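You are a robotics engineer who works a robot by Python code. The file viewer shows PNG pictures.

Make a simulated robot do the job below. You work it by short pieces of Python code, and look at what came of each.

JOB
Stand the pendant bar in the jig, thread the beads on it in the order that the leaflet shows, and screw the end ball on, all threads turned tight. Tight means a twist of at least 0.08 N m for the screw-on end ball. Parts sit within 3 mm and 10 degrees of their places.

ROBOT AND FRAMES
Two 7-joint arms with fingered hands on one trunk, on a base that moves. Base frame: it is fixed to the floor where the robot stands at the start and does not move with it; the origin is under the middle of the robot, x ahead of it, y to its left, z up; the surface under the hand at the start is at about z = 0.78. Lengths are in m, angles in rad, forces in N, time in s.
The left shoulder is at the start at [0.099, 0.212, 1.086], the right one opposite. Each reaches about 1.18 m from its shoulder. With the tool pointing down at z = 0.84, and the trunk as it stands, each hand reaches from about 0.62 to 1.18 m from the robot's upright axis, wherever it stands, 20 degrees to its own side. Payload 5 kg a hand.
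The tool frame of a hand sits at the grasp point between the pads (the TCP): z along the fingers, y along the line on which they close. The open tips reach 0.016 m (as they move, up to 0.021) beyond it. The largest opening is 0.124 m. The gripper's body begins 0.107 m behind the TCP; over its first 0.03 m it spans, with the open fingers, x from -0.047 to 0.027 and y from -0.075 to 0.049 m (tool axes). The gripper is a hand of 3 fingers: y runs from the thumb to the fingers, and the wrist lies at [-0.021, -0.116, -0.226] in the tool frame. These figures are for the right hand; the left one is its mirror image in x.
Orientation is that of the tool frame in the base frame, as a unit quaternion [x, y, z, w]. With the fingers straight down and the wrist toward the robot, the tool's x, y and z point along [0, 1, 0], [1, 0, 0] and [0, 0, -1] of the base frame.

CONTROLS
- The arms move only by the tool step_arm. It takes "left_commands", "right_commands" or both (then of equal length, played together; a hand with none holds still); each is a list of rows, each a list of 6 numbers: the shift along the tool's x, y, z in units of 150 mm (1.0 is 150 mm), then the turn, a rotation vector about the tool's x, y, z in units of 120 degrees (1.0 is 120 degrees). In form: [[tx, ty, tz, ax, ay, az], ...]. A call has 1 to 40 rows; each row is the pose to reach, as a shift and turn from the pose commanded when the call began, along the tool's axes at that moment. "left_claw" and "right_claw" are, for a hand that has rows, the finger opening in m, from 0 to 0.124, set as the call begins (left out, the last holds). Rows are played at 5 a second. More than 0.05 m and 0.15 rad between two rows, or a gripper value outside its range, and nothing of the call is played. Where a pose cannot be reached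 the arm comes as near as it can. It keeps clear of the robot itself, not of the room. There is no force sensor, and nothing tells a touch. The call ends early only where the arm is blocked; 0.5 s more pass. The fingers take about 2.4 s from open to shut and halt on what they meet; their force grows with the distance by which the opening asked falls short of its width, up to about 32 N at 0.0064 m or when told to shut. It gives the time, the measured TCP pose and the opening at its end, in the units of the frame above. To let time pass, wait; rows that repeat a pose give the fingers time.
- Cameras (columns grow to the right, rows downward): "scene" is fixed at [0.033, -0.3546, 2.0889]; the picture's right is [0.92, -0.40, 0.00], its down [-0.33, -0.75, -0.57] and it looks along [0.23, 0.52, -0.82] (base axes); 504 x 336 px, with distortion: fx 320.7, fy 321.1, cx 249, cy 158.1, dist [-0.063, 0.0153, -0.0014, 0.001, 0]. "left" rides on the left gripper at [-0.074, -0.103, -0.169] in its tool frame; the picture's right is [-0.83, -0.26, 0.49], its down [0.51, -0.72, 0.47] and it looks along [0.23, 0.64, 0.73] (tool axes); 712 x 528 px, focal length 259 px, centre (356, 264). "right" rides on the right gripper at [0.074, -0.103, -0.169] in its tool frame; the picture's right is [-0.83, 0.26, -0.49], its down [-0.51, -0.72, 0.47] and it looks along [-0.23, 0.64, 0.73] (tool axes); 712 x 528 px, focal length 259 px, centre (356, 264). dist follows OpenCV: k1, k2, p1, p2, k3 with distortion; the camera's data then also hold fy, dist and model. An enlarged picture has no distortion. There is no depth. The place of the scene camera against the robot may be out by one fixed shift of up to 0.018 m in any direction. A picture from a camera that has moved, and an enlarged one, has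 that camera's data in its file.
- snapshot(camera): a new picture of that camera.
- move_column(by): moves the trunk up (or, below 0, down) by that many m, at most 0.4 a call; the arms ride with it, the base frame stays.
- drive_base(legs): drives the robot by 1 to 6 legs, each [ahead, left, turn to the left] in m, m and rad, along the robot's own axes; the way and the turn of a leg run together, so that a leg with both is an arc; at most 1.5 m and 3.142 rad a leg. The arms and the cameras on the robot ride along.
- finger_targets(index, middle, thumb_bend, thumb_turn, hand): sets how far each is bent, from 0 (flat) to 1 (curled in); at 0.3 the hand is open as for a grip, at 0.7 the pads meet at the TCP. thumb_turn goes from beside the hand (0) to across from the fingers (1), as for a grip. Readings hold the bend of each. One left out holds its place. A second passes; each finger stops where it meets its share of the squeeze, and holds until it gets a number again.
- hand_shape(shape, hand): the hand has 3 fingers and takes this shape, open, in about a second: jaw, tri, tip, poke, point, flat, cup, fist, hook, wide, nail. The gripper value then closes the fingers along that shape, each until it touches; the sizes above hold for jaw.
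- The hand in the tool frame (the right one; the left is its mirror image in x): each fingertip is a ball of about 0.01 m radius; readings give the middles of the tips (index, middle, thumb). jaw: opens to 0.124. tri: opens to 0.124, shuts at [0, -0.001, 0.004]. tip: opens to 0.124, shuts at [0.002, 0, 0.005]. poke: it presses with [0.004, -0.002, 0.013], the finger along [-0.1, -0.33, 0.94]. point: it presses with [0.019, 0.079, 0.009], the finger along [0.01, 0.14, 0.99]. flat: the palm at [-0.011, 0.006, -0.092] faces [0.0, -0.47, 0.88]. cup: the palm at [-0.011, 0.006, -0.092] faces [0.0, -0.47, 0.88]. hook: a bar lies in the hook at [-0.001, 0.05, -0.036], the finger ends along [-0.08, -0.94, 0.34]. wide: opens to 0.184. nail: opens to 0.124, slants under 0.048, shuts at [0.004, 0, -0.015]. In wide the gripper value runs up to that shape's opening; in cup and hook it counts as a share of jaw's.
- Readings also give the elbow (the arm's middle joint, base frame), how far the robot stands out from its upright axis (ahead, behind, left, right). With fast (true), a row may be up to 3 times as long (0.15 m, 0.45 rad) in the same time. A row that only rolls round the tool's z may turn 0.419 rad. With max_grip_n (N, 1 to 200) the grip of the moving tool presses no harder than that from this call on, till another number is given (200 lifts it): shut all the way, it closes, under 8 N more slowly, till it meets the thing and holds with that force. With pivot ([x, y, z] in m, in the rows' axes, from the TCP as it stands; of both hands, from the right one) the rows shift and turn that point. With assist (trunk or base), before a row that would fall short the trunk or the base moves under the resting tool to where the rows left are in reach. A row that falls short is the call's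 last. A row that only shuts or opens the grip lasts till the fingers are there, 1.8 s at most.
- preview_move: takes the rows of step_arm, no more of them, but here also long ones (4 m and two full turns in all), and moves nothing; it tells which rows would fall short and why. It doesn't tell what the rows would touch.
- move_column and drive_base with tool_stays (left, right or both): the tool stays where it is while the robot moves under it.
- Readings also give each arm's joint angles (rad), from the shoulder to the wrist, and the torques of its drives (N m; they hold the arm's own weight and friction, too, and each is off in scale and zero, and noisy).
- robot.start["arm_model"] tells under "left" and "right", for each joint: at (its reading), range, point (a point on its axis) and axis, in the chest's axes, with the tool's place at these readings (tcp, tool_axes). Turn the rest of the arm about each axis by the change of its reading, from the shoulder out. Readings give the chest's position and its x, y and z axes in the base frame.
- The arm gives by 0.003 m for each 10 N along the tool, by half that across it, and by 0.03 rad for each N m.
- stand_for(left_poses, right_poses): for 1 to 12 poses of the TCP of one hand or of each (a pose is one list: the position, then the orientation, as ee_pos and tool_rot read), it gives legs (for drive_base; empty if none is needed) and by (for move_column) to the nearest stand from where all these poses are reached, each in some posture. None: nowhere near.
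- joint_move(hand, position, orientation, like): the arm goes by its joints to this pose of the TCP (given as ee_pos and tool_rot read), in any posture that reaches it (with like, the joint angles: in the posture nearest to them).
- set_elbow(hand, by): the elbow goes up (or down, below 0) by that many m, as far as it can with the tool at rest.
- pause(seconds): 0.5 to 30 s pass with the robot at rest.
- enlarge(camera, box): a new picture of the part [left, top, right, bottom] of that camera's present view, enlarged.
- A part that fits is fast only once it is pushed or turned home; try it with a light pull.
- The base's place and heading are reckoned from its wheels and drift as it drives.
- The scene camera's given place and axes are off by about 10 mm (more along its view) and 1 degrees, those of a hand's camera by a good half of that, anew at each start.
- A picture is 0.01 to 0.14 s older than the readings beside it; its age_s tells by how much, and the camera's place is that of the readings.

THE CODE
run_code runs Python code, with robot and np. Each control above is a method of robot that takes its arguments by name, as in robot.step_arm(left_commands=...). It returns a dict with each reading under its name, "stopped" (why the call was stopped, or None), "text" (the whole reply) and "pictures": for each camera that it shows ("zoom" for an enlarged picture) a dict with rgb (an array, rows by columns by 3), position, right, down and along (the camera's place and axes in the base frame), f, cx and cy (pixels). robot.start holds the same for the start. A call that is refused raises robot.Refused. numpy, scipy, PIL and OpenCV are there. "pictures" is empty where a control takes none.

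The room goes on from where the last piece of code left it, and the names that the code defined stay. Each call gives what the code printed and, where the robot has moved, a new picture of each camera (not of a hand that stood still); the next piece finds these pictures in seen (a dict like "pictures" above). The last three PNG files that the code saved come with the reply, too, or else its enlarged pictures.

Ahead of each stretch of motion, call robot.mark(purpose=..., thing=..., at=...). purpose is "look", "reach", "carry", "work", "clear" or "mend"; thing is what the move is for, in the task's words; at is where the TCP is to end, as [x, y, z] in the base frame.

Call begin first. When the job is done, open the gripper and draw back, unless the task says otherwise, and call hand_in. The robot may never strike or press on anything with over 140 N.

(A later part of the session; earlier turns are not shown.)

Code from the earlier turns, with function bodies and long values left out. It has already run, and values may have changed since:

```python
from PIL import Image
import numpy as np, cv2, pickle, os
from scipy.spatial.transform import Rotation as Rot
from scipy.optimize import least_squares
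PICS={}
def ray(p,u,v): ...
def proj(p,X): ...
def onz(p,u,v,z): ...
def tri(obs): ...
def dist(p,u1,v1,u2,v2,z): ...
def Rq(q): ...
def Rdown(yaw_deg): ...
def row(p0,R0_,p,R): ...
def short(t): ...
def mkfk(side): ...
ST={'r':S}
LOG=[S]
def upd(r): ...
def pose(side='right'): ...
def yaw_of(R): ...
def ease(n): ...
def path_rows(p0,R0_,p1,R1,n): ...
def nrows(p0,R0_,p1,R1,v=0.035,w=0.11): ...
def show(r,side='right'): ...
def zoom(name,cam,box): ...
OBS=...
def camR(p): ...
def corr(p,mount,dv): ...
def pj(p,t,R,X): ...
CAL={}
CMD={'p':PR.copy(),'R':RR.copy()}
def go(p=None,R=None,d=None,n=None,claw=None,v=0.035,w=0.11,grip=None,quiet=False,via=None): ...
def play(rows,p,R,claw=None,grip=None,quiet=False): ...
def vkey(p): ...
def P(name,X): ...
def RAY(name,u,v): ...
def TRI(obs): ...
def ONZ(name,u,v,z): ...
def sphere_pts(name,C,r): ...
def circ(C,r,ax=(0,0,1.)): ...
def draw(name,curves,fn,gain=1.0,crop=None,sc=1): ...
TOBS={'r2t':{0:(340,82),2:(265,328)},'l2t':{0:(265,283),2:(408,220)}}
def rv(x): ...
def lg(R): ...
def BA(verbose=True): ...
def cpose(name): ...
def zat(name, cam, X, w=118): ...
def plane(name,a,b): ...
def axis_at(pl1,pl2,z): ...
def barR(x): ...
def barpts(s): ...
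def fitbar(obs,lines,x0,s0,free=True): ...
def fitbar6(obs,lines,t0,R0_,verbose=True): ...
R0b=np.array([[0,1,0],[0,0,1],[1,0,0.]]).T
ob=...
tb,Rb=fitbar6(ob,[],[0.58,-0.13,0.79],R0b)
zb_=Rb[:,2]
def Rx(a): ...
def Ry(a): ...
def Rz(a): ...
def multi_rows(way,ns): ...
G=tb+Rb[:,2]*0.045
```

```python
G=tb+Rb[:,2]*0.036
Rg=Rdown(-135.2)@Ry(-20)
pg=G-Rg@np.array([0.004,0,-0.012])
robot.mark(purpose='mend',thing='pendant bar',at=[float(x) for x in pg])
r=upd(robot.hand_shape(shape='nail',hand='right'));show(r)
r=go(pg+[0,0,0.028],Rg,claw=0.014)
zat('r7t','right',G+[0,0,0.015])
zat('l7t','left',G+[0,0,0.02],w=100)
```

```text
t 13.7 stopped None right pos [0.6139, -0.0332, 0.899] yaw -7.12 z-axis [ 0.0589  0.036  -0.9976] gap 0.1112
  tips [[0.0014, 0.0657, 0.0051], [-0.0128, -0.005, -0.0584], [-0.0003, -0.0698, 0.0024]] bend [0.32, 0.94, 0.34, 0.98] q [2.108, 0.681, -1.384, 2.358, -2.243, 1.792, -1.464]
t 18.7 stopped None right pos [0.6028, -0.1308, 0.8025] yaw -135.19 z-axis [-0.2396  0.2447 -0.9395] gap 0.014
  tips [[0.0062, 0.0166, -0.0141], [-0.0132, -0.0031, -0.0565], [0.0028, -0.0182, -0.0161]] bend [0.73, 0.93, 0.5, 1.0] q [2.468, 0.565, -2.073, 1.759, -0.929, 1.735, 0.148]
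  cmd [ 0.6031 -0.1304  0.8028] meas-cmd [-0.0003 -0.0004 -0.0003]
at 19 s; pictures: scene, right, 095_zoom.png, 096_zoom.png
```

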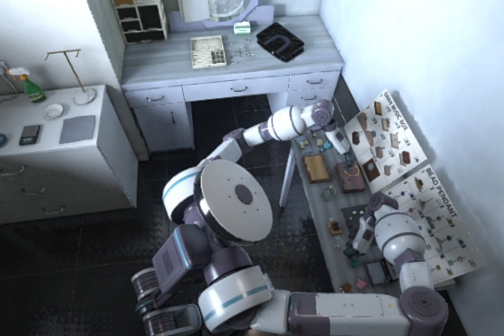

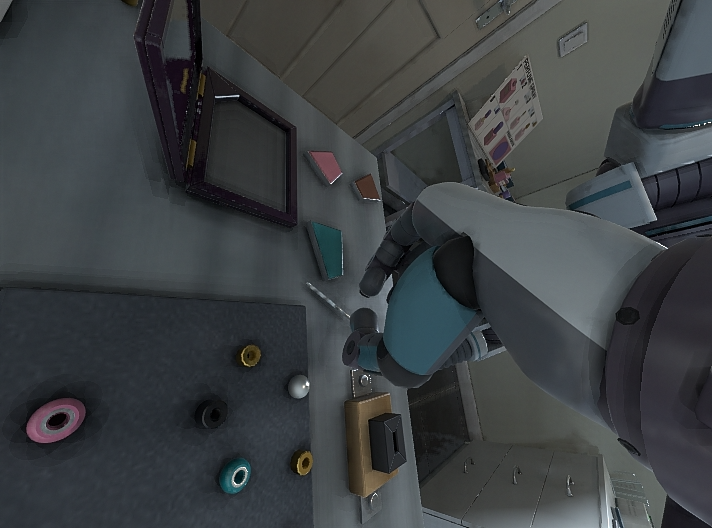

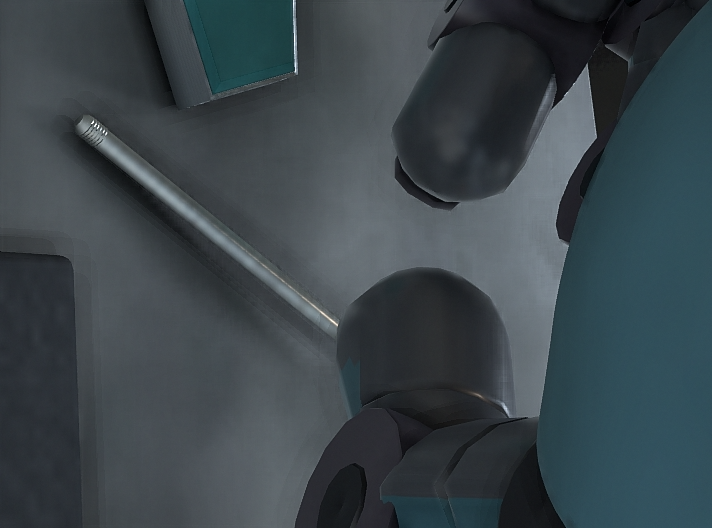

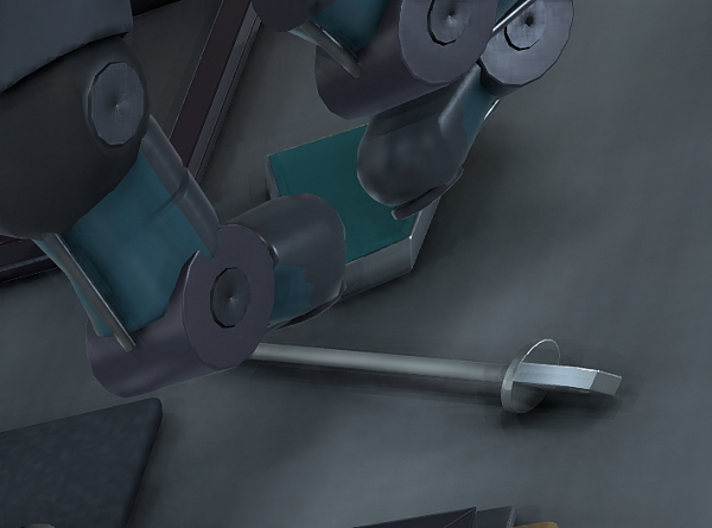

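```python
zoom('r7m','right',[185,335,425,513])
zoom('l7m','left',[400,100,560,200])
draw('l7t',[],'o1.png',gain=1.8,crop=(180,80,520,380),sc=2.3)
Image.fromarray(PICS['r7m']['rgb']).save('o2.png');Image.fromarray(PICS['l7m']['rgb']).save('o3.png')
```

```text
at 19 s; pictures: o1.png, o2.png, o3.png
```

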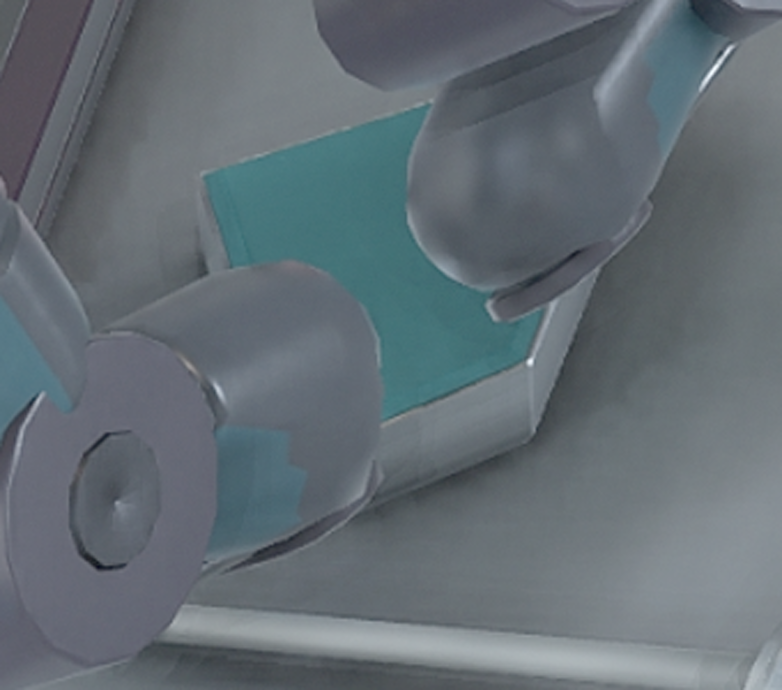

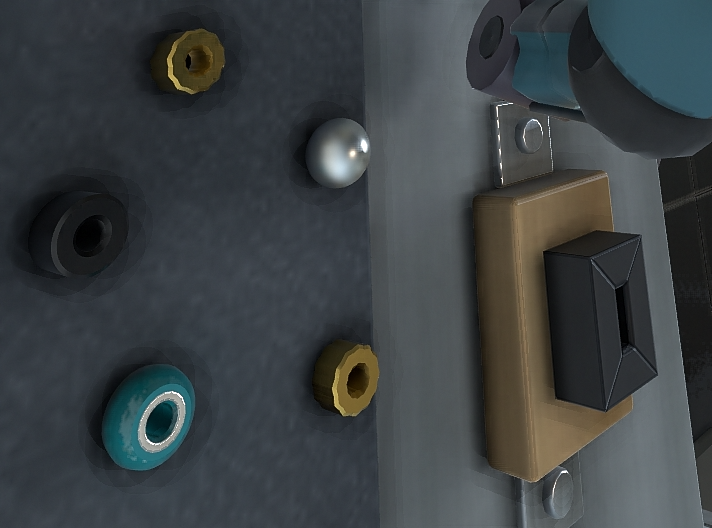

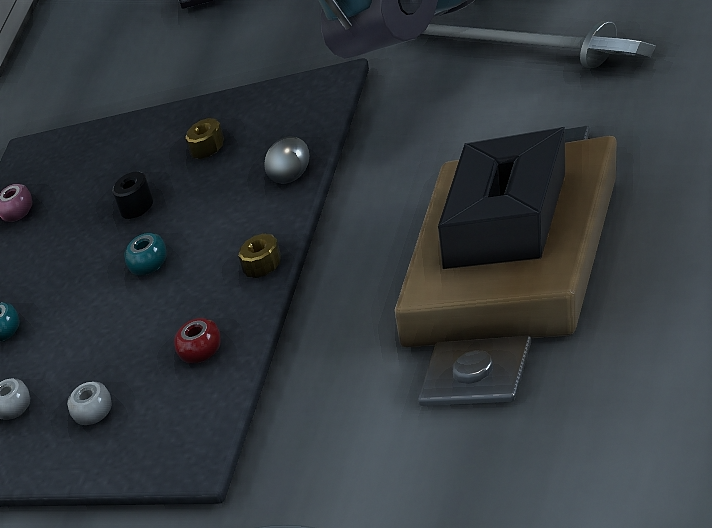

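```python
OBS['r7m']=dict(goldB=(199,61),ball=(339,152),black=(93,235),tealB=(162,422),goldA=(357,379),j3=(590,259),j4=(640,233),j1=(658,374),j2=(607,411))
OBS['l7m']=dict(pink=(10,193),black=(130,182),tealB=(143,244),red=(194,330),goldA=(258,244),goldB=(202,129),ball=(287,160),whiteB=(86,392),j2=(439,223),j1=(540,211),j4=(564,127),j3=(464,144))
OBS['r7t']=dict(tipL=(78,122),tile1=(213,95),tile2=(297,72))
OBS['r6b']=dict(tipL=(538,87),tile1=(564,206),tile2=(575,351))
OBS['l6b']=dict(tipL=(98,215),tile1=(220,133),tile2=(352,80))
OBS['l7t']=dict(tile2=(411,237))
TOBS['r7t']={0:(461,132),2:(423,355)};TOBS['l7t']={0:(403,165),2:(298,247)}
BA()
k=PICS['r7t']['k'];t,R=CAL['T'][('right',k)]
tips=[t+R@np.array(x) for x in ST['r']['right_fingertips']]
ob=[('r6b','top',538,87),('l6b','top',98,215),('r7t','top',78,122),('r6b','T+f',207,331),('r6b','T+n',225,343),('r6b','U+f',151,378),('r6b','U+n',169,390),('r6b','B+f',136,405),('r6b','B+n',153.5,416),('r6b','B-n',153.5,468),('r6b','B-f',136,456),('r6b','U-n',169,466),
('l6b','T+n',489,235),('l6b','T+f',479,257),('l6b','B+n',583,244),('l6b','B+f',574,268),('l6b','B-n',614,253),('l6b','B-f',604,276)]
tb,Rb=fitbar6(ob,[('r7t',338,330)],tb,Rb);print(tb,Rb[:,2])
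print('tips',tips[0],tips[2],'in bar axis terms',[(Rb[:,2]@(x-tb),np.cross(Rb[:,2],[0,0,1])@(x-tb)) for x in (tips[0],tips[2])])
for nm,o in {'nail idx a':[('r7t',400,178),('l7t',393,212)],'nail idx b':[('r7t',440,207),('l7t',401,219)]}.items():
    X,e=TRI(o);print(nm,X,e,'tool',R.T@(X-t))
for n in ('r7t','l7t'):
    draw(n,[(sphere_pts(n,tips[i],rr_),(255,0,0)) for i,rr_ in ((0,0.009),(2,0.010))]+[(tips[i],(255,255,0)) for i in (0,2)]+[(np.array([tb,tb+0.075*Rb[:,2]]),(0,255,0))],'o_%s.png'%n,gain=1.5)
```

```text
mount {'right': array([ 0.0013, -0.0101, -0.0077, -0.0005, -0.    ,  0.0011]), 'left': array([ 0.0024, -0.0015, -0.0021, -0.0007,  0.0057,  0.005 ])}
('left', 0) [0.7159 0.1681 1.2144] 
('left', 2) [0.6257 0.2842 1.0604] [0. 0. 0.]
('left', 3) [0.6253 0.2842 1.0604] [ 0.0013  0.0012 -0.0031]
('left', 4) [0.6252 0.2843 1.0604] [ 0.0014  0.0015 -0.0034]
('left', 6) [0.6253 0.2843 1.0605] [ 0.0013  0.0015 -0.0035]
('left', 7) [0.6255 0.2843 1.0605] [ 0.0015  0.0013 -0.0035]
('left', 8) [0.6256 0.2844 1.0605] [ 0.0015  0.0012 -0.0038]
('left', 10) [0.6257 0.2843 1.0605] [ 0.001   0.0008 -0.0039]
('right', 0) tool [ 0.6311 -0.2872  1.0333] -camgiven [-0.0005  0.0006  0.0008  0.0006 -0.0001  0.0002] -reading [-0.0007 -0.0013 -0.0008] -cmd 
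('right', 2) tool [ 0.7142 -0.1505  0.9739] -camgiven [ 0.0002  0.0004  0.0003  0.001  -0.0011 -0.0013] -reading [ 0.0008  0.0001 -0.0002] -cmd 
('right', 3) tool [ 0.8001 -0.014   0.9046] -camgiven [ 0.0009  0.0005  0.0009 -0.0013  0.0009  0.0012] -reading [ 0.0003  0.0006 -0.0005] -cmd [-0.0009 -0.001  -0.0004]
('right', 4) tool [ 0.798  -0.0192  0.8668] -camgiven [ 0.0001  0.0003  0.0004 -0.0011  0.0013 -0.0004] -reading [ 0.0008  0.0002 -0.0004] -cmd [ 0.0014 -0.0006 -0.0002]
('right', 6) tool [ 0.7944 -0.0191  0.8676] -camgiven [-0.0001  0.     -0.0003  0.0003  0.0001  0.0001] -reading [-0.0004 -0.0001 -0.0011] -cmd [ 0.0006 -0.0005  0.0006]
('right', 7) tool [ 0.7956 -0.0196  0.9078] -camgiven [ 0.0001 -0.0003  0.0008  0.0006  0.0002 -0.0013] -reading [-0.0001  0.0004 -0.0007] -cmd [ 0.0008 -0.001   0.0008]
('right', 8) tool [ 0.6147 -0.0325  0.8983] -camgiven [ 0.0004 -0.0003  0.      0.0003 -0.0021  0.0011] -reading [ 0.0004  0.0007 -0.0007] -cmd [ 0.0002 -0.0006 -0.0001]
('right', 10) tool [ 0.6023 -0.1306  0.8024] -camgiven [-0.0006 -0.0012  0.0017  0.0007 -0.0003  0.    ] -reading [-0.0005  0.0002 -0.0001] -cmd [-0.0009 -0.0002 -0.0004]
rms 1.7200107581884712 [('r0j', 'j1', array([-2.0478, -0.8519])), ('r0j', 'j3', array([ 2.4787, -0.7314])), ('r0j', 'j4', array([1.2218, 2.7031])), ('r1j', 'j3', array([-0.7129, -4.0594])), ('l2t', 'bartop0', array([-2.421 , -1.0743])), ('l6t', 'j1', array([-2.191 , -0.5742])), ('l7m', 'j2', array([-0.2938,  2.2381])), ('r2t', 'tip0', array([ 2.2857, -1.4013])), ('r2t', 'tip2', array([7.2485, 0.4593])), ('l2t', 'tip0', array([ 3.3284, -1.8699])), ('l2t', 'tip2', array([ 3.2916, -1.2908])), ('r3t', 'tip0', array([ 0.5917, -3.7416])), ('l3t', 'tip0', array([2.305 , 0.5651])), ('l3t', 'tip2', array([ 0.9568, -6.5729])), ('r7t', 'tip0',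 array([-7.7856,  1.9261])), ('l7t', 'tip0', array([  8.9103, -12.32  ])), ('l7t', 'tip2', array([-13.1885,  20.0269]))]
ball [ 0.6708 -0.0969  0.7917]
barbase0 [ 0.7949 -0.0179  0.8026]
bartop0 [ 0.795  -0.0179  0.8776]
black [ 0.7231 -0.1062  0.7974]
goldA [ 0.6796 -0.0558  0.7943]
goldB [ 0.6986 -0.1263  0.7944]
h1 [ 0.789  -0.0033  0.8008]
h2 [ 0.8068 -0.0075  0.8001]
h3 [ 0.8004 -0.0325  0.8003]
h4 [ 0.783  -0.0281  0.8007]
h4b [ 0.7828 -0.0284  0.787 ]
j1 [ 0.6057 -0.0135  0.8114]
j2 [ 0.6287 -0.0196  0.8114]
j3 [ 0.6204 -0.0502  0.8113]
j4 [ 0.5974 -0.0442  0.8114]
pink [ 0.7717 -0.1284  0.7953]
purple [ 0.7962 -0.0714  0.7954]
red [ 0.6984 -0.0238  0.7954]
tealA [ 0.77   -0.0612  0.7955]
tealB [ 0.7173 -0.0732  0.7954]
tile1 [ 0.6171 -0.1636  0.7884]
tile2 [ 0.5978 -0.1654  0.7879]
tipL [ 0.6365 -0.1638  0.7818]
whiteA [ 0.7618 -0.0201  0.7952]
whiteB [ 0.7325 -0.0081  0.7954]
res [-0.5  0.1  1.8  0.7  1.7  1.2  0.7 -0.7  0.2 -0.9  0.8  0.3  0.4  0.5  0.1  0.1  0.   1.2 -0.   1.   0.2  0.4  0.2  1.  -1.2  0.  -1.2  0.3 -0.1  0.5 -1.2
 -0.2 -0.6  0.4 -1.   0.2 -0.1]
[ 0.5836 -0.1104  0.7862] [ 0.7022 -0.7096 -0.0589]
tips [ 0.598  -0.1499  0.8135] [ 0.6209 -0.1236  0.8167] in bar axis terms [(np.float64(0.036570111701971116), np.float64(0.01757331976757052)), (np.float64(0.03378744272696733), np.float64(-0.0171473649974119))]
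nail idx a [ 0.6019 -0.1459  0.8056] [0.0003 0.0003] tool [ 0.0088  0.0111 -0.0067]
nail idx b [ 0.6002 -0.1401  0.8084] [0.0011 0.0011] tool [ 0.0029  0.0081 -0.0075]
at 19 s; pictures: o_r7t.png, o_l7t.png
```

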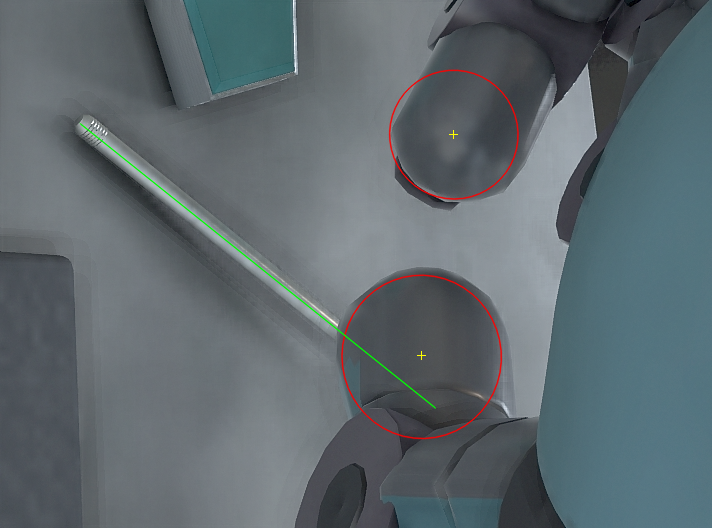

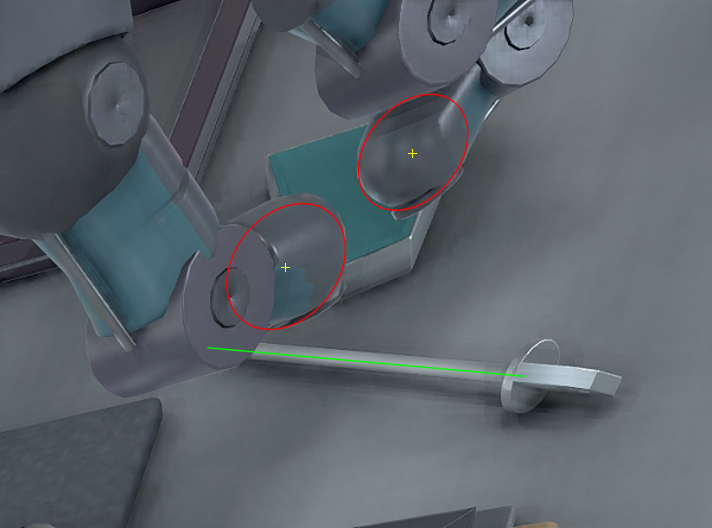

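```python
TOBS.pop('l7t');TOBS.pop('r7t')
r=go(d=[0,0,-0.0245],n=4)
zat('r8t','right',G+[0,0,0.003],w=100)
zat('l8t','left',G+[0,0,0.005],w=90)
print(r['right_joint torques'],LOG[-2]['right_joint torques'])
```

```text
t 20.0 stopped None right pos [0.604, -0.1316, 0.781] yaw -135.04 z-axis [-0.2398  0.2443 -0.9396] gap 0.0141
  tips [[0.0065, 0.0177, -0.0152], [-0.0132, -0.0031, -0.0565], [0.0028, -0.0182, -0.0161]] bend [0.73, 0.93, 0.5, 1.0] q [2.45, 0.557, -2.096, 1.754, -0.948, 1.705, 0.138]
  cmd [ 0.6031 -0.1304  0.7783] meas-cmd [ 0.0009 -0.0012  0.0027]
[39.31, -0.22, 13.12, -2.3, 0.32, 0.42, -0.09] [40.06, -0.52, 13.96, -2.58, 0.35, 0.75, 0.01]
at 20 s; pictures: scene, right, 101_zoom.png, 102_zoom.png
```

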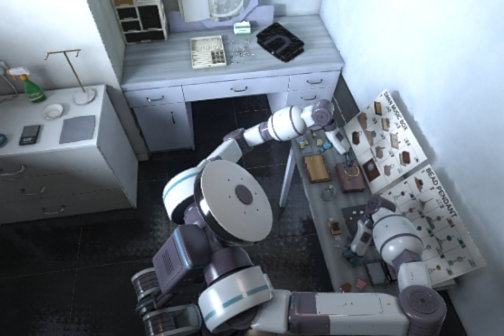

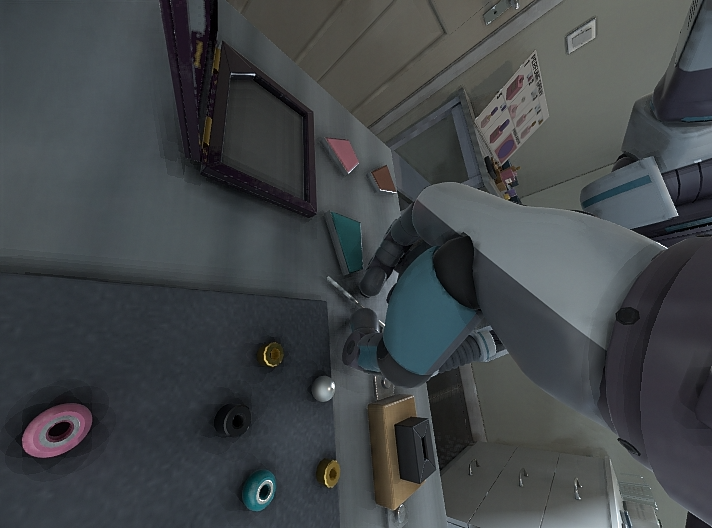

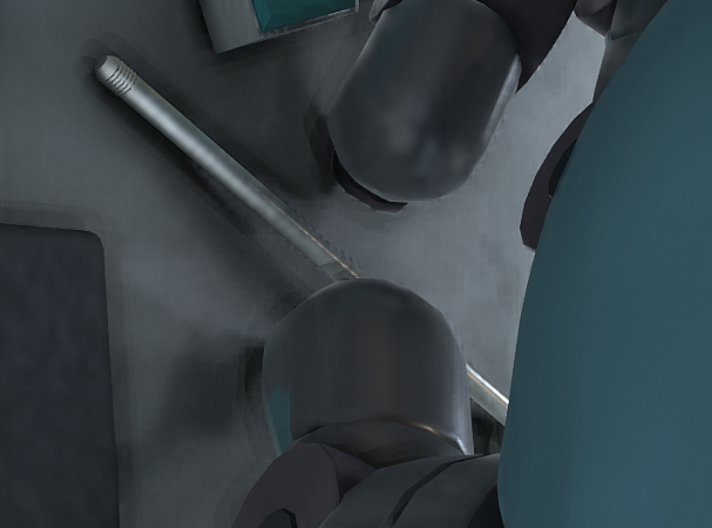

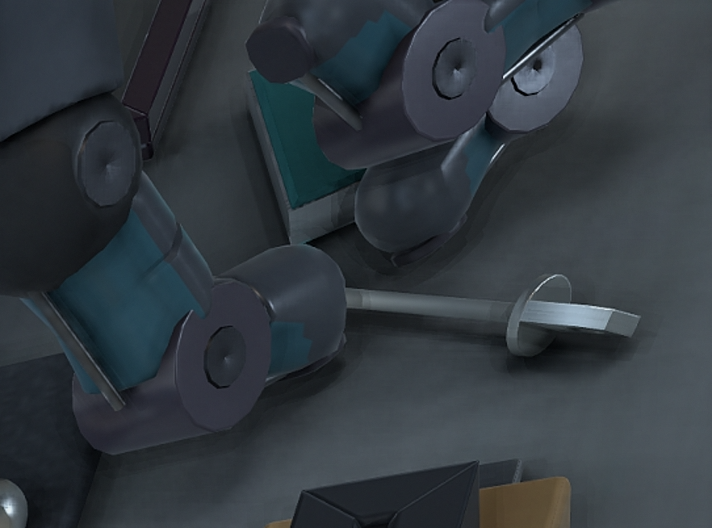

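```python
r=go(n=1,claw=0.0,grip=5)
zat('r9t','right',G+[0,0,0.003],w=100)
zat('l9t','left',G+[0,0,0.005],w=90)
```

```text
t 21.3 stopped None right pos [0.6041, -0.1319, 0.7813] yaw -135.04 z-axis [-0.2398  0.2443 -0.9396] gap 0.0
  tips [[0.0069, 0.0077, -0.0152], [-0.013, -0.0047, -0.0597], [0.0027, -0.0094, -0.0161]] bend [0.75, 0.95, 0.55, 1.0] q [2.45, 0.557, -2.096, 1.756, -0.949, 1.705, 0.138]
  cmd [ 0.6031 -0.1304  0.7783] meas-cmd [ 0.001  -0.0015  0.003 ]
at 21 s; pictures: scene, right, 105_zoom.png, 106_zoom.png
```

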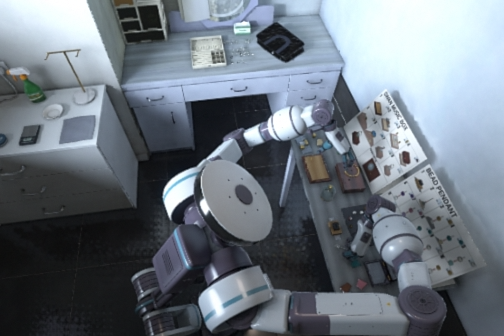

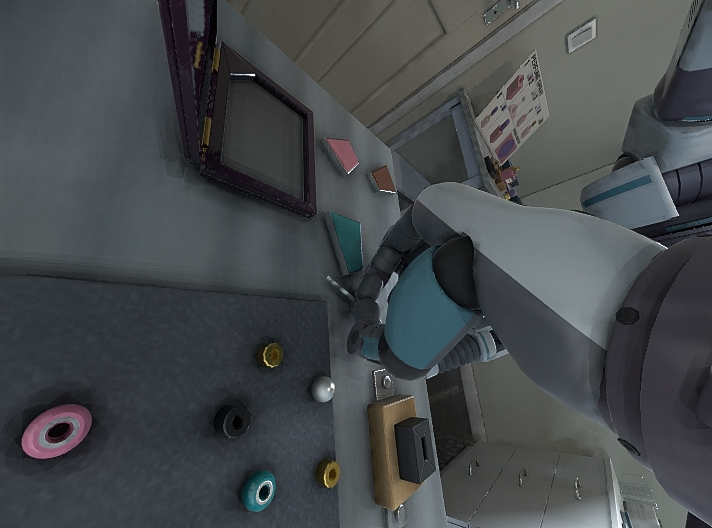

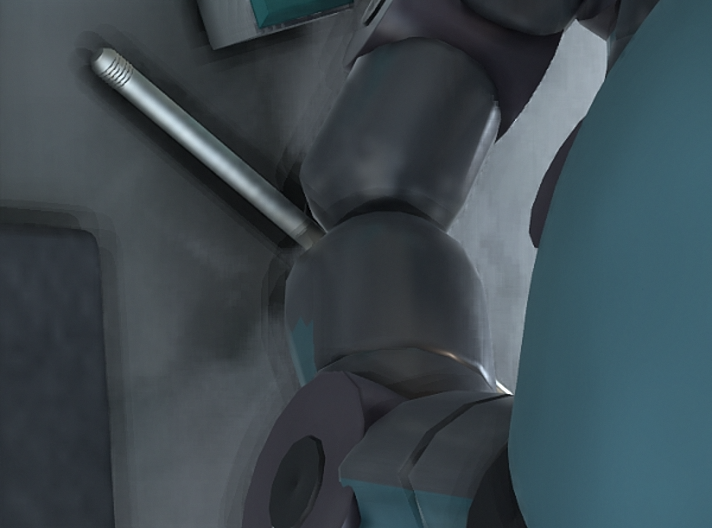

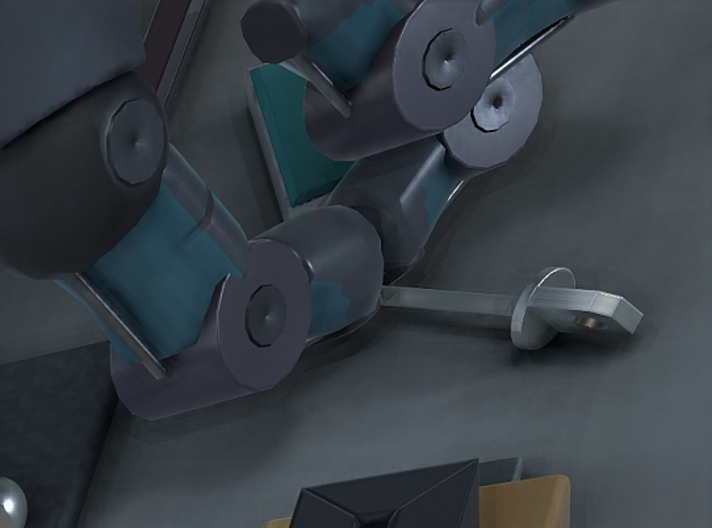

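```python
r=go(d=[0,0,0.012],n=2)
zat('r10t','right',G+[0,0,0.008],w=100)
zat('l10t','left',G+[0,0,0.008],w=90)
```

```text
t 22.2 stopped None right pos [0.6032, -0.1319, 0.7892] yaw -135.04 z-axis [-0.2398  0.2443 -0.9396] gap 0.0
  tips [[0.006, 0.0066, -0.0132], [-0.0137, -0.0033, -0.0674], [0.0027, -0.0094, -0.0161]] bend [0.76, 0.99, 0.55, 1.0] q [2.461, 0.562, -2.087, 1.759, -0.939, 1.717, 0.141]
  cmd [ 0.6031 -0.1304  0.7903] meas-cmd [ 0.0001 -0.0015 -0.0011]
at 22 s; pictures: scene, right, 109_zoom.png, 110_zoom.png
```

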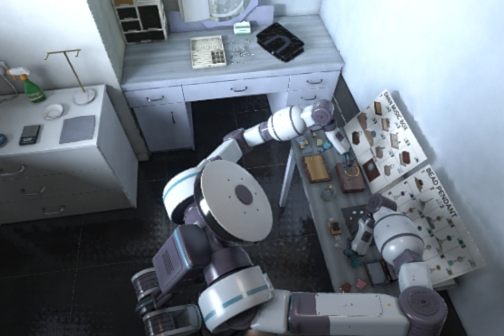

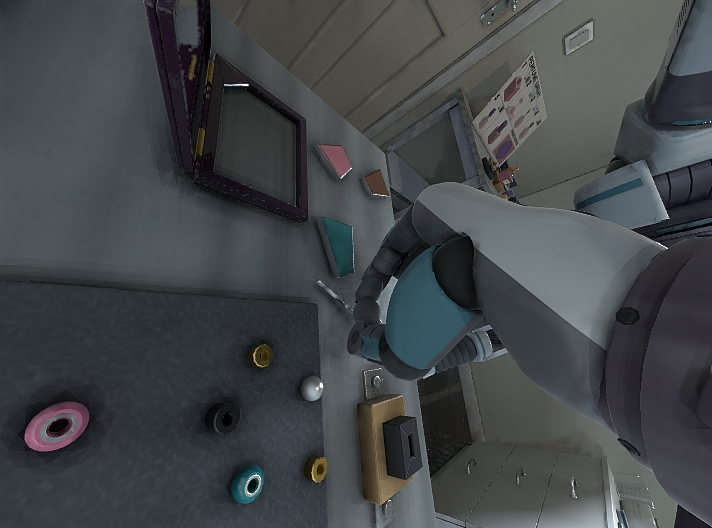

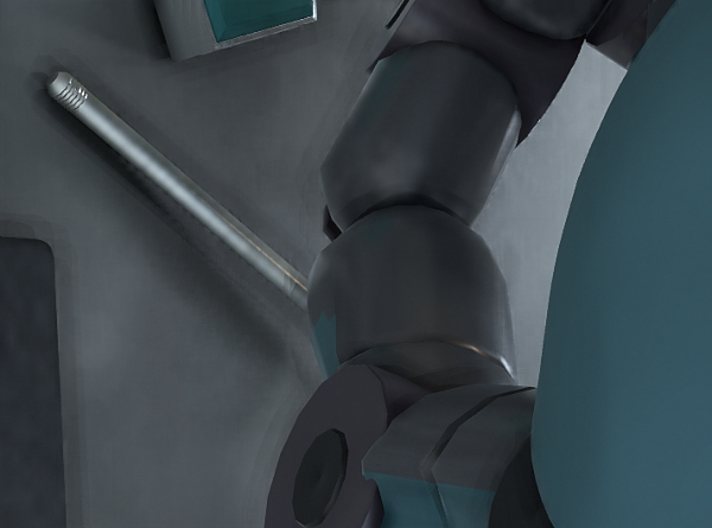

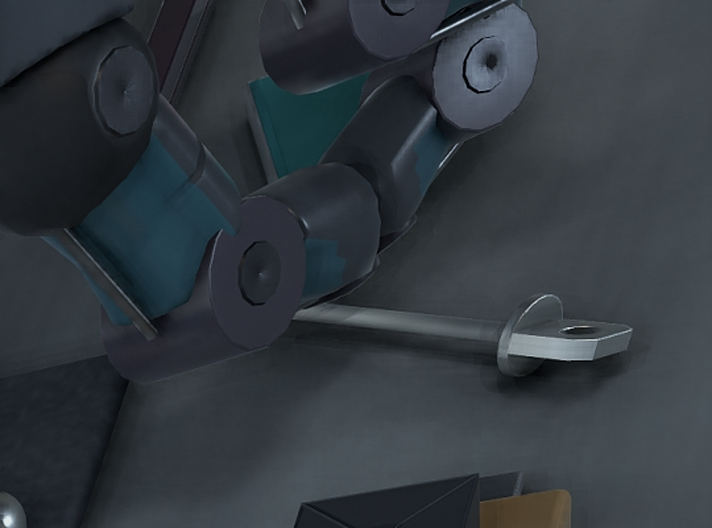

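```python
zoom('l10b','left',[520,85,565,118])
zoom('r10m','right',[185,335,425,513])
draw('l10b',[],'o1.png',gain=1.8)
Image.fromarray(PICS['r10m']['rgb']).save('o2.png')
```

```text
at 22 s; pictures: o1.png, o2.png
```

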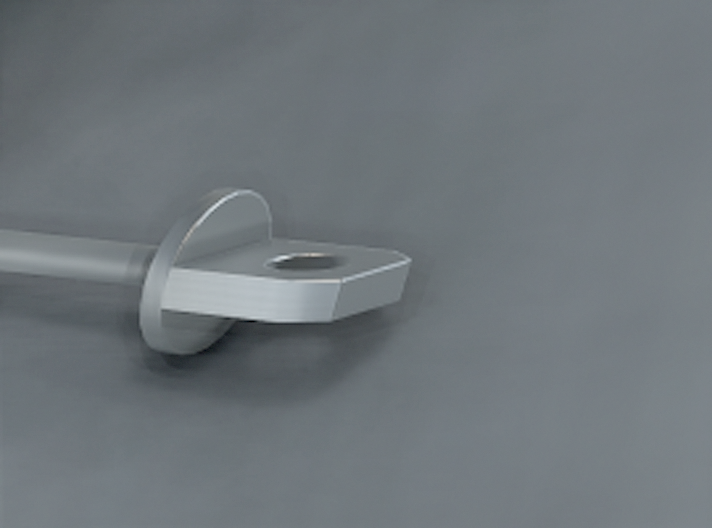

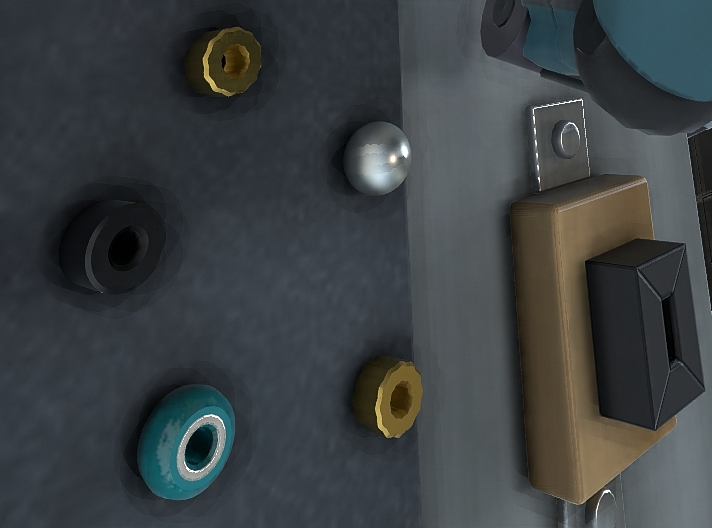

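```python
def PNP(obs,verbose=True):
    # obs: {picture:{landmark:(u,v)}} of one view; prior from the readings (right) or the last pose (left)
    n0=next(iter(obs));v=vkey(PICS[n0]);CAL['pose'].pop(v,None);t0,R0_=cpose(n0)
    if v[0]=='right': sp,sr=0.001,0.002
    else: sp,sr=0.0002,0.001
    def res(x):
        out=[x[:3]/sp,x[3:]/sr]
        for n,o in obs.items():
            for l,uv in o.items(): out.append((pj(PICS[n],t0+x[:3],rv(x[3:])@R0_,CAL['X'][l])-uv)*1555/max(PICS[n]['f'],1555))
        return np.concatenate(out)
    s=least_squares(res,np.zeros(6),x_scale=0.001,loss='soft_l1',f_scale=2)
    t,R=t0+s.x[:3],rv(s.x[3:])@R0_;CAL['pose'][v]=(t,R)
    if v[0]=='right':
        Rt=R@CAL['M'][1].T;CAL['T'][v]=(t-Rt@CAL['M'][0],Rt)
    if verbose: print('pnp',v,s.x,'res max %.1f'%np.abs(s.fun[6:]).max(),('tool',CAL['T'][v][0]) if v[0]=='right' else '')
    for n,o in obs.items(): OBS.setdefault(n,{}).update(o)
BA(False)
PNP({'r10m':dict(goldB=(232,61),ball=(378,158),black=(128,247),tealB=(202,445),goldA=(400,399),j3=(637,269),j4=(686,243),j1=(706,390),j2=(654,428))})
ob=[('r10t','top',54,80),('l10b','T+n',171,268),('l10b','T+f',162,308),('l10b','B+n',341,281),('l10b','B+f',332,321),('l10b','B-n',411,260),('l10b','B-f',401,300),('l10b','T-n',273,238)]
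tb,Rb=fitbar6(ob,[('r10t',308,297),('l10b',0,251),('l10t',300,312)],tb,Rb@Rz(-40));print(tb);print(Rb);print('tip',tb+Rb[:,2]*0.075)
def phi_of(Rb):
    a=Rb[:,2];up=np.array([0,0,1.])-a*a[2];up/=np.linalg.norm(up);side=np.cross(up,a)
    return np.degrees(np.arctan2(Rb[:,1]@side,Rb[:,1]@up))
print('rod yaw',np.degrees(np.arctan2(Rb[1,2],Rb[0,2])),'roll',phi_of(Rb))
```

```text
pnp ('right', 13) [-0.0007  0.0001  0.0001 -0.0011 -0.0011  0.0009] res max 3.1 ('tool', array([ 0.6025, -0.1316,  0.789 ]))
res [-0.5  0.   0.   0.2 -0.6  0.1  0.3 -0.2 -0.8  0.1  0.8 -0.1 -0.1  0.1  1.   0.2  1.3 -0.7 -1.8]
[ 0.5853 -0.1089  0.7865]
[[ 0.29    0.6724  0.681 ]
 [ 0.3524  0.5866 -0.7292]
 [-0.8898  0.4515 -0.0668]]
tip [ 0.6364 -0.1636  0.7815]
rod yaw -46.957256546096154 roll 63.09784217235078
at 22 s; pictures: none, as the robot has not moved
```

```python
def quat(R): return [float(x) for x in Rot.from_matrix(R).as_quat()]
def Rlevel(th): # tool z level at heading th, tool x down
    z=np.array([np.cos(np.radians(th)),np.sin(np.radians(th)),0]);x=np.array([0,0,-1.]);return np.array([x,np.cross(z,x),z]).T
G=tb+Rb[:,2]*0.042
Rg=Rdown(43.0);pg=G-Rg@np.array([0.0045,0,-0.009])
way0=[(CMD['p']+[0,0,0.02],CMD['R']),(pg+[0,0,0.04],Rdown(-50)),(pg+[0,0,0.03],Rg),(pg,Rg),(pg+[0,0,0.05],Rg)]
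for th in (-72,-57,-42,-27,-12,10):
    Rf=Rlevel(th);pf=np.array([0.613,-0.032,0.814+0.042])-Rf@np.array([0.0045,0,-0.009])
    pv=robot.preview_move(right_commands=multi_rows(way0+[(pf+[0,0,0.025],Rf),(pf,Rf)],[1,7,7,2,2,12,2]))
    print(th,'wrist',pf+Rf@[-0.021,-0.116,-0.226],short(pv['text']))
    print('   ',robot.stand_for(right_poses=[[float(x) for x in pf]+quat(Rf),[float(x) for x in pg]+quat(Rg)])['text'][:200].replace('\n',' | '))
```

```text
-72 wrist [0.4356 0.1385 0.8815] every row is in reach
    legs: [] | by: 0.0
-57 wrist [0.3975 0.0868 0.8815] every row is in reach
    legs: [] | by: 0.0
-42 wrist [0.3741 0.027  0.8815] right hand would fall short: row 25, 26, 27, 28, 29, 30, 31, 32, 33 (row 25: joint 4, 5, 7 at its end (1 is at the shoulder); short by 0.011 m and 0.192 rad; another posture of the arm reaches the last pose; with assist the robot looks for a place from which the rows are in reach)
    legs: [] | by: 0.0
-27 wrist [ 0.367  -0.0368  0.8815] right hand would fall short: row 25, 26, 27, 28, 29, 30, 31, 32, 33 (row 25: joint 4, 5, 7 at its end (1 is at the shoulder); short by 0.005 m and 0.07 rad; another posture of the arm reaches the last pose; with assist the robot looks for a place from which the rows are in reach)
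    legs: [] | by: 0.0
-12 wrist [ 0.3766 -0.1003  0.8815] right hand would fall short: row 20, 25, 26, 27, 28, 29, 30, 31, 32, 33 (row 20: joint 7 at its end (1 is at the shoulder); short by 0.001 m and 0.436 rad; another posture of the arm reaches the last pose; with assist the robot looks for a place from which the rows are in reach)
    legs: [] | by: 0.0
10 wrist [ 0.4194 -0.1839  0.8815] right hand would fall short: row 20, 25, 26, 27, 28, 29, 30, 31 (row 20: joint 7 at its end (1 is at the shoulder); short by 0.001 m and 0.384 rad; another posture of the arm reaches the last pose; with assist the robot looks for a place from which the rows are in reach)
    legs: [] | by: 0.0
at 22 s; pictures: scene
```

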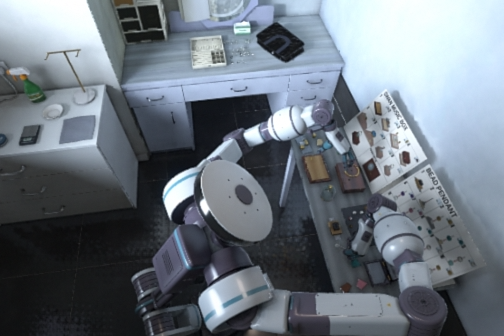

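```python
def go_via(way,n=None,claw=None,grip=None,v=0.035,w=0.12,quiet=False,preview=False):
    # one flowing move through way points, eased at both ends
    from scipy.interpolate import PchipInterpolator
    ps=[CMD['p']]+[np.asarray(x[0],float) for x in way];Rs=[CMD['R']]+[x[1] for x in way]
    L=[max(np.linalg.norm(ps[i+1]-ps[i])/v,np.linalg.norm(lg(Rs[i].T@Rs[i+1]))/w,(way[i][2] if len(way[i])>2 else 0.8)) for i in range(len(way))]
    T=np.r_[0,np.cumsum(L)]
    if n is None: n=int(np.ceil(T[-1]))+1
    fp=PchipInterpolator(T,np.array(ps))
    while True:
        s=np.arange(1,n+1)/n;s=0.7*s+0.3*(3*s**2-2*s**3);rows=[];prev=(ps[0],Rs[0]);ok=True
        for t in s*T[-1]:
            i=min(np.searchsorted(T,t,side='right')-1,len(way)-1);f=(t-T[i])/L[i]
            p=fp(t);R=Rs[i]@rv(lg(Rs[i].T@Rs[i+1])*f)
            if np.linalg.norm(p-prev[0])>0.048 or np.linalg.norm(lg(prev[1].T@R))>0.145: ok=False
            prev=(p,R);rows.append(row(ps[0],Rs[0],p,R))
        if ok: break
        n+=1
    if preview: return robot.preview_move(right_commands=rows),rows
    return play(rows,ps[-1],Rs[-1],claw,grip,quiet)
G=tb+Rb[:,2]*0.035
Rg=Rdown(43.0);pg=G-Rg@np.array([0.0045,-0.0008,0]);pg[2]=0.7775
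way=[(pg+[0,0,0.038],Rdown(-110)@Ry(-12)),(pg+[0,0,0.045],Rdown(-40)),(pg+[0,0,0.035],Rdown(25)),(pg+[0,0,0.014],Rg)]
pv,rows=go_via(way,preview=True);print(len(rows),pv['text'])
if 'would fall short' not in pv['text']:
    robot.mark(purpose='mend',thing='pendant bar',at=[float(x) for x in pg])
    r=go_via(way,claw=0.014)
    zat('r11t','right',G+[0,0,0.008],w=118)
    zat('l11t','left',G+[0,0,0.008],w=100)
    zoom('r11m','right',[130,170,330,320])
```

```text
28 every row is in reach
right fingertips at the last pose, as now bent (base frame): [[0.614, -0.129, 0.805], [0.62, -0.15, 0.859], [0.604, -0.142, 0.807]]
t 28.4 stopped None right pos [0.6126, -0.1382, 0.7905] yaw 42.82 z-axis [ 0.0034  0.0029 -1.    ] gap 0.0143
  tips [[0.0043, 0.018, -0.0136], [-0.0123, -0.0036, -0.0566], [0.0038, -0.0181, -0.017]] bend [0.73, 0.93, 0.5, 1.0] q [2.538, 1.044, -2.145, 2.286, -2.058, 0.698, -2.433]
  cmd [ 0.6128 -0.1372  0.7915] meas-cmd [-0.0002 -0.001  -0.001 ]
at 28 s; pictures: scene, right, 129_zoom.png, 130_zoom.png, 131_zoom.png
```

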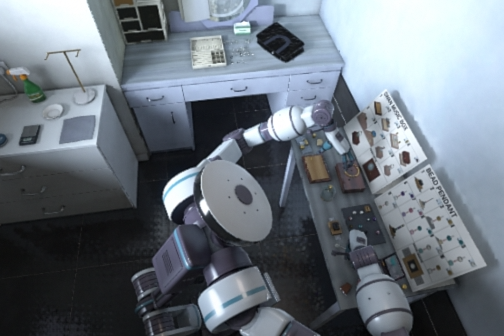

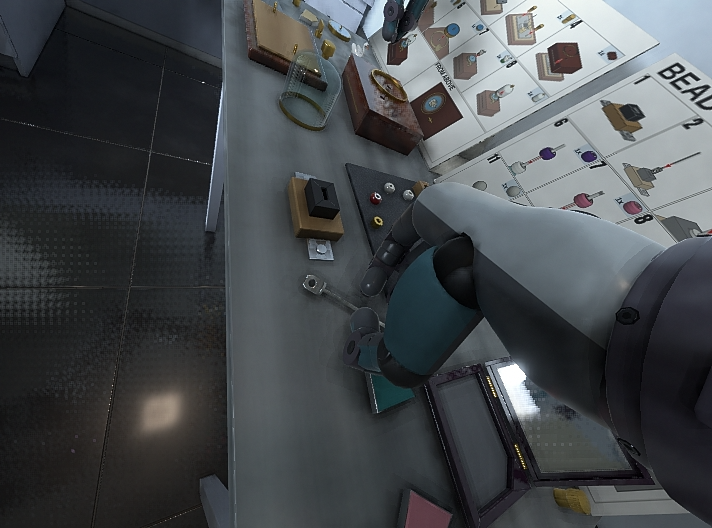

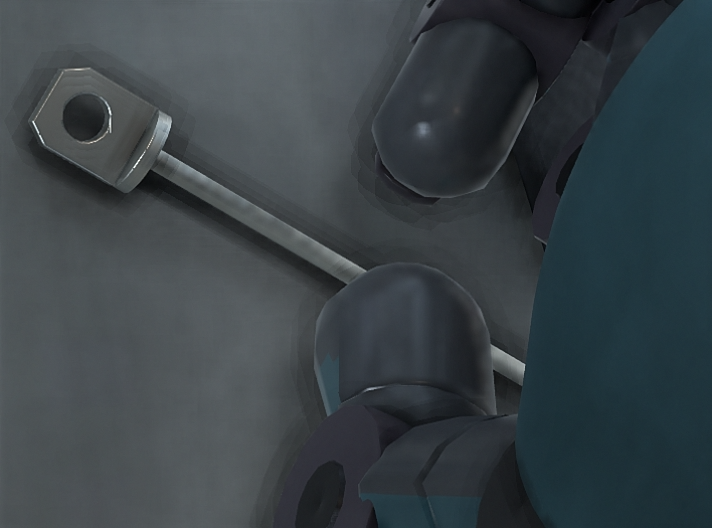

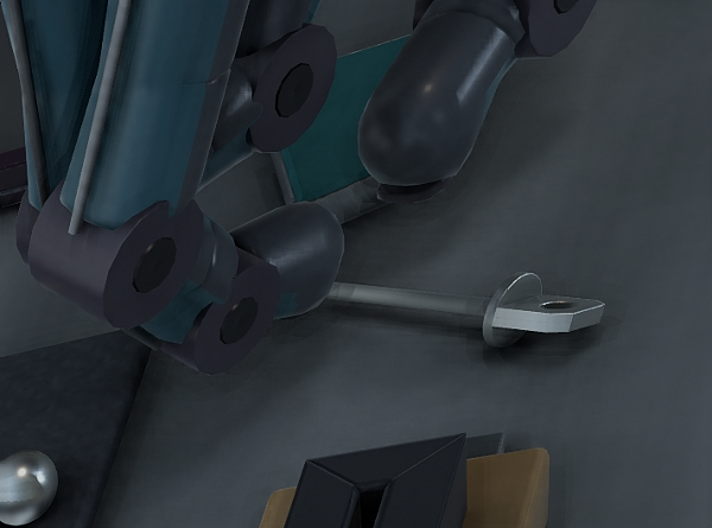

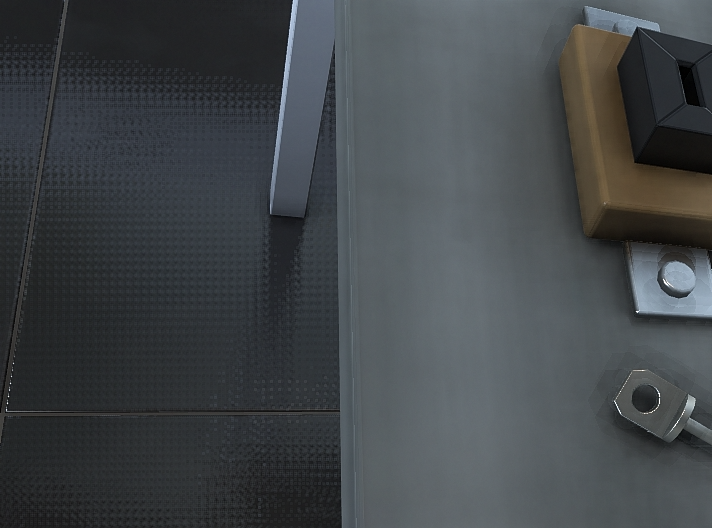

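```python
zoom('r11j','right',[290,165,420,262])
zoom('r11z','right',[345,270,405,330])
zoom('l11z','left',[490,65,545,115])
draw('r11j',[],'o1.png',gain=1.3);draw('r11z',[],'o2.png',gain=1.8);draw('l11z',[],'o3.png',gain=2.0)
```

```text
at 28 s; pictures: o1.png, o2.png, o3.png
```

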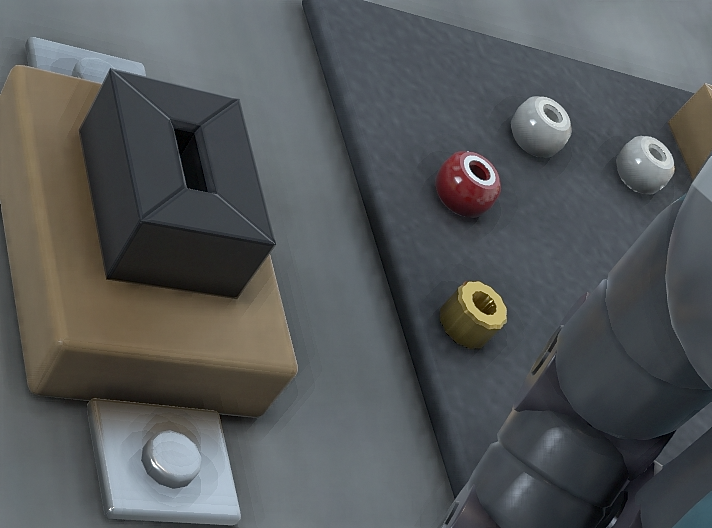

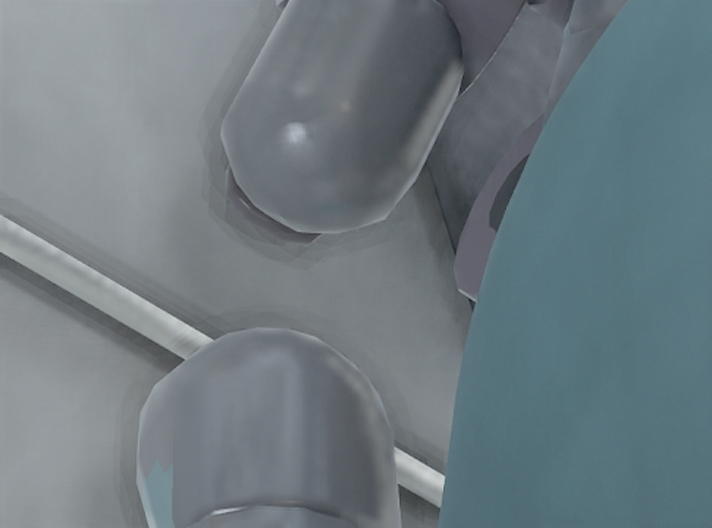

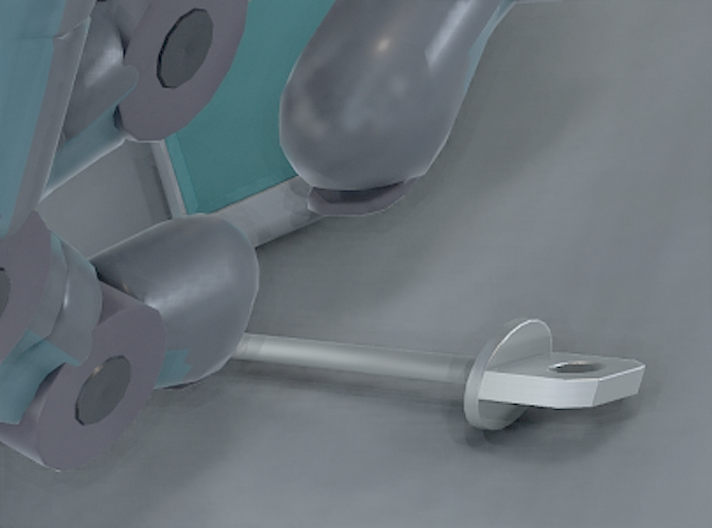

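```python
PNP({'r11j':dict(j1=(110,69),j2=(239,98),j3=(275,243),j4=(141,222),red=(479,171),whiteB=(551,111),whiteA=(656,153),goldA=(484,302))})
k=PICS['r11j']['k'];t,R=CAL['T'][('right',k)]
tips=[t+R@np.array(x) for x in ST['r']['right_fingertips']]
side=np.cross([0,0,1.],Rb[:,2]);side/=np.linalg.norm(side)
print('tips station/side/z',[(round(Rb[:,2]@(x-tb),4),round(side@(x-tb),4),round(x[2],4)) for x in (tips[0],tips[2])], t-CMD['p'])
# nail edges: where the ray meets the plane tool-x = tip's x
def on_plane(name,u,v,p0,n):
    o,d=RAY(name,u,v);return o+d*((p0-o)@n)/(d@n)
for nm,n,uv,i in (('index nail','r11z',(262,226),0),('thumb nail','l11z',(338,214),2)):
    X=on_plane(n,*uv,tips[i],R[:,0]);print(nm,X,'from tip (tool)',R.T@(X-tips[i]),'side',side@(X-tb))
for n in ('r11z','l11z'):
    draw(n,[(sphere_pts(n,tips[i],rr_),(255,0,0)) for i,rr_ in ((0,0.009),(2,0.010))]+[(tips[i],(255,255,0)) for i in (0,2)]+[(np.array([tb,tb+0.075*Rb[:,2]]),(0,255,0))],'o_%s.png'%n,gain=1.8)
```

```text
pnp ('right', 14) [-0.0029 -0.0005 -0.0021 -0.001   0.002  -0.0032] res max 2.1 ('tool', array([ 0.6101, -0.1383,  0.7886]))
tips station/side/z [(np.float64(0.0331), np.float64(0.016), np.float64(0.8022)), (np.float64(0.0332), np.float64(-0.0201), np.float64(0.8055))] [-0.0027 -0.0012 -0.0029]
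index nail [ 0.6149 -0.128   0.7952] from tip (tool) [ 0.     -0.0074  0.007 ] side 0.008656923066102567
thumb nail [ 0.6018 -0.1408  0.7984] from tip (tool) [0.     0.0103 0.0071] side -0.009727338490464485
at 28 s; pictures: o_r11z.png, o_l11z.png
```

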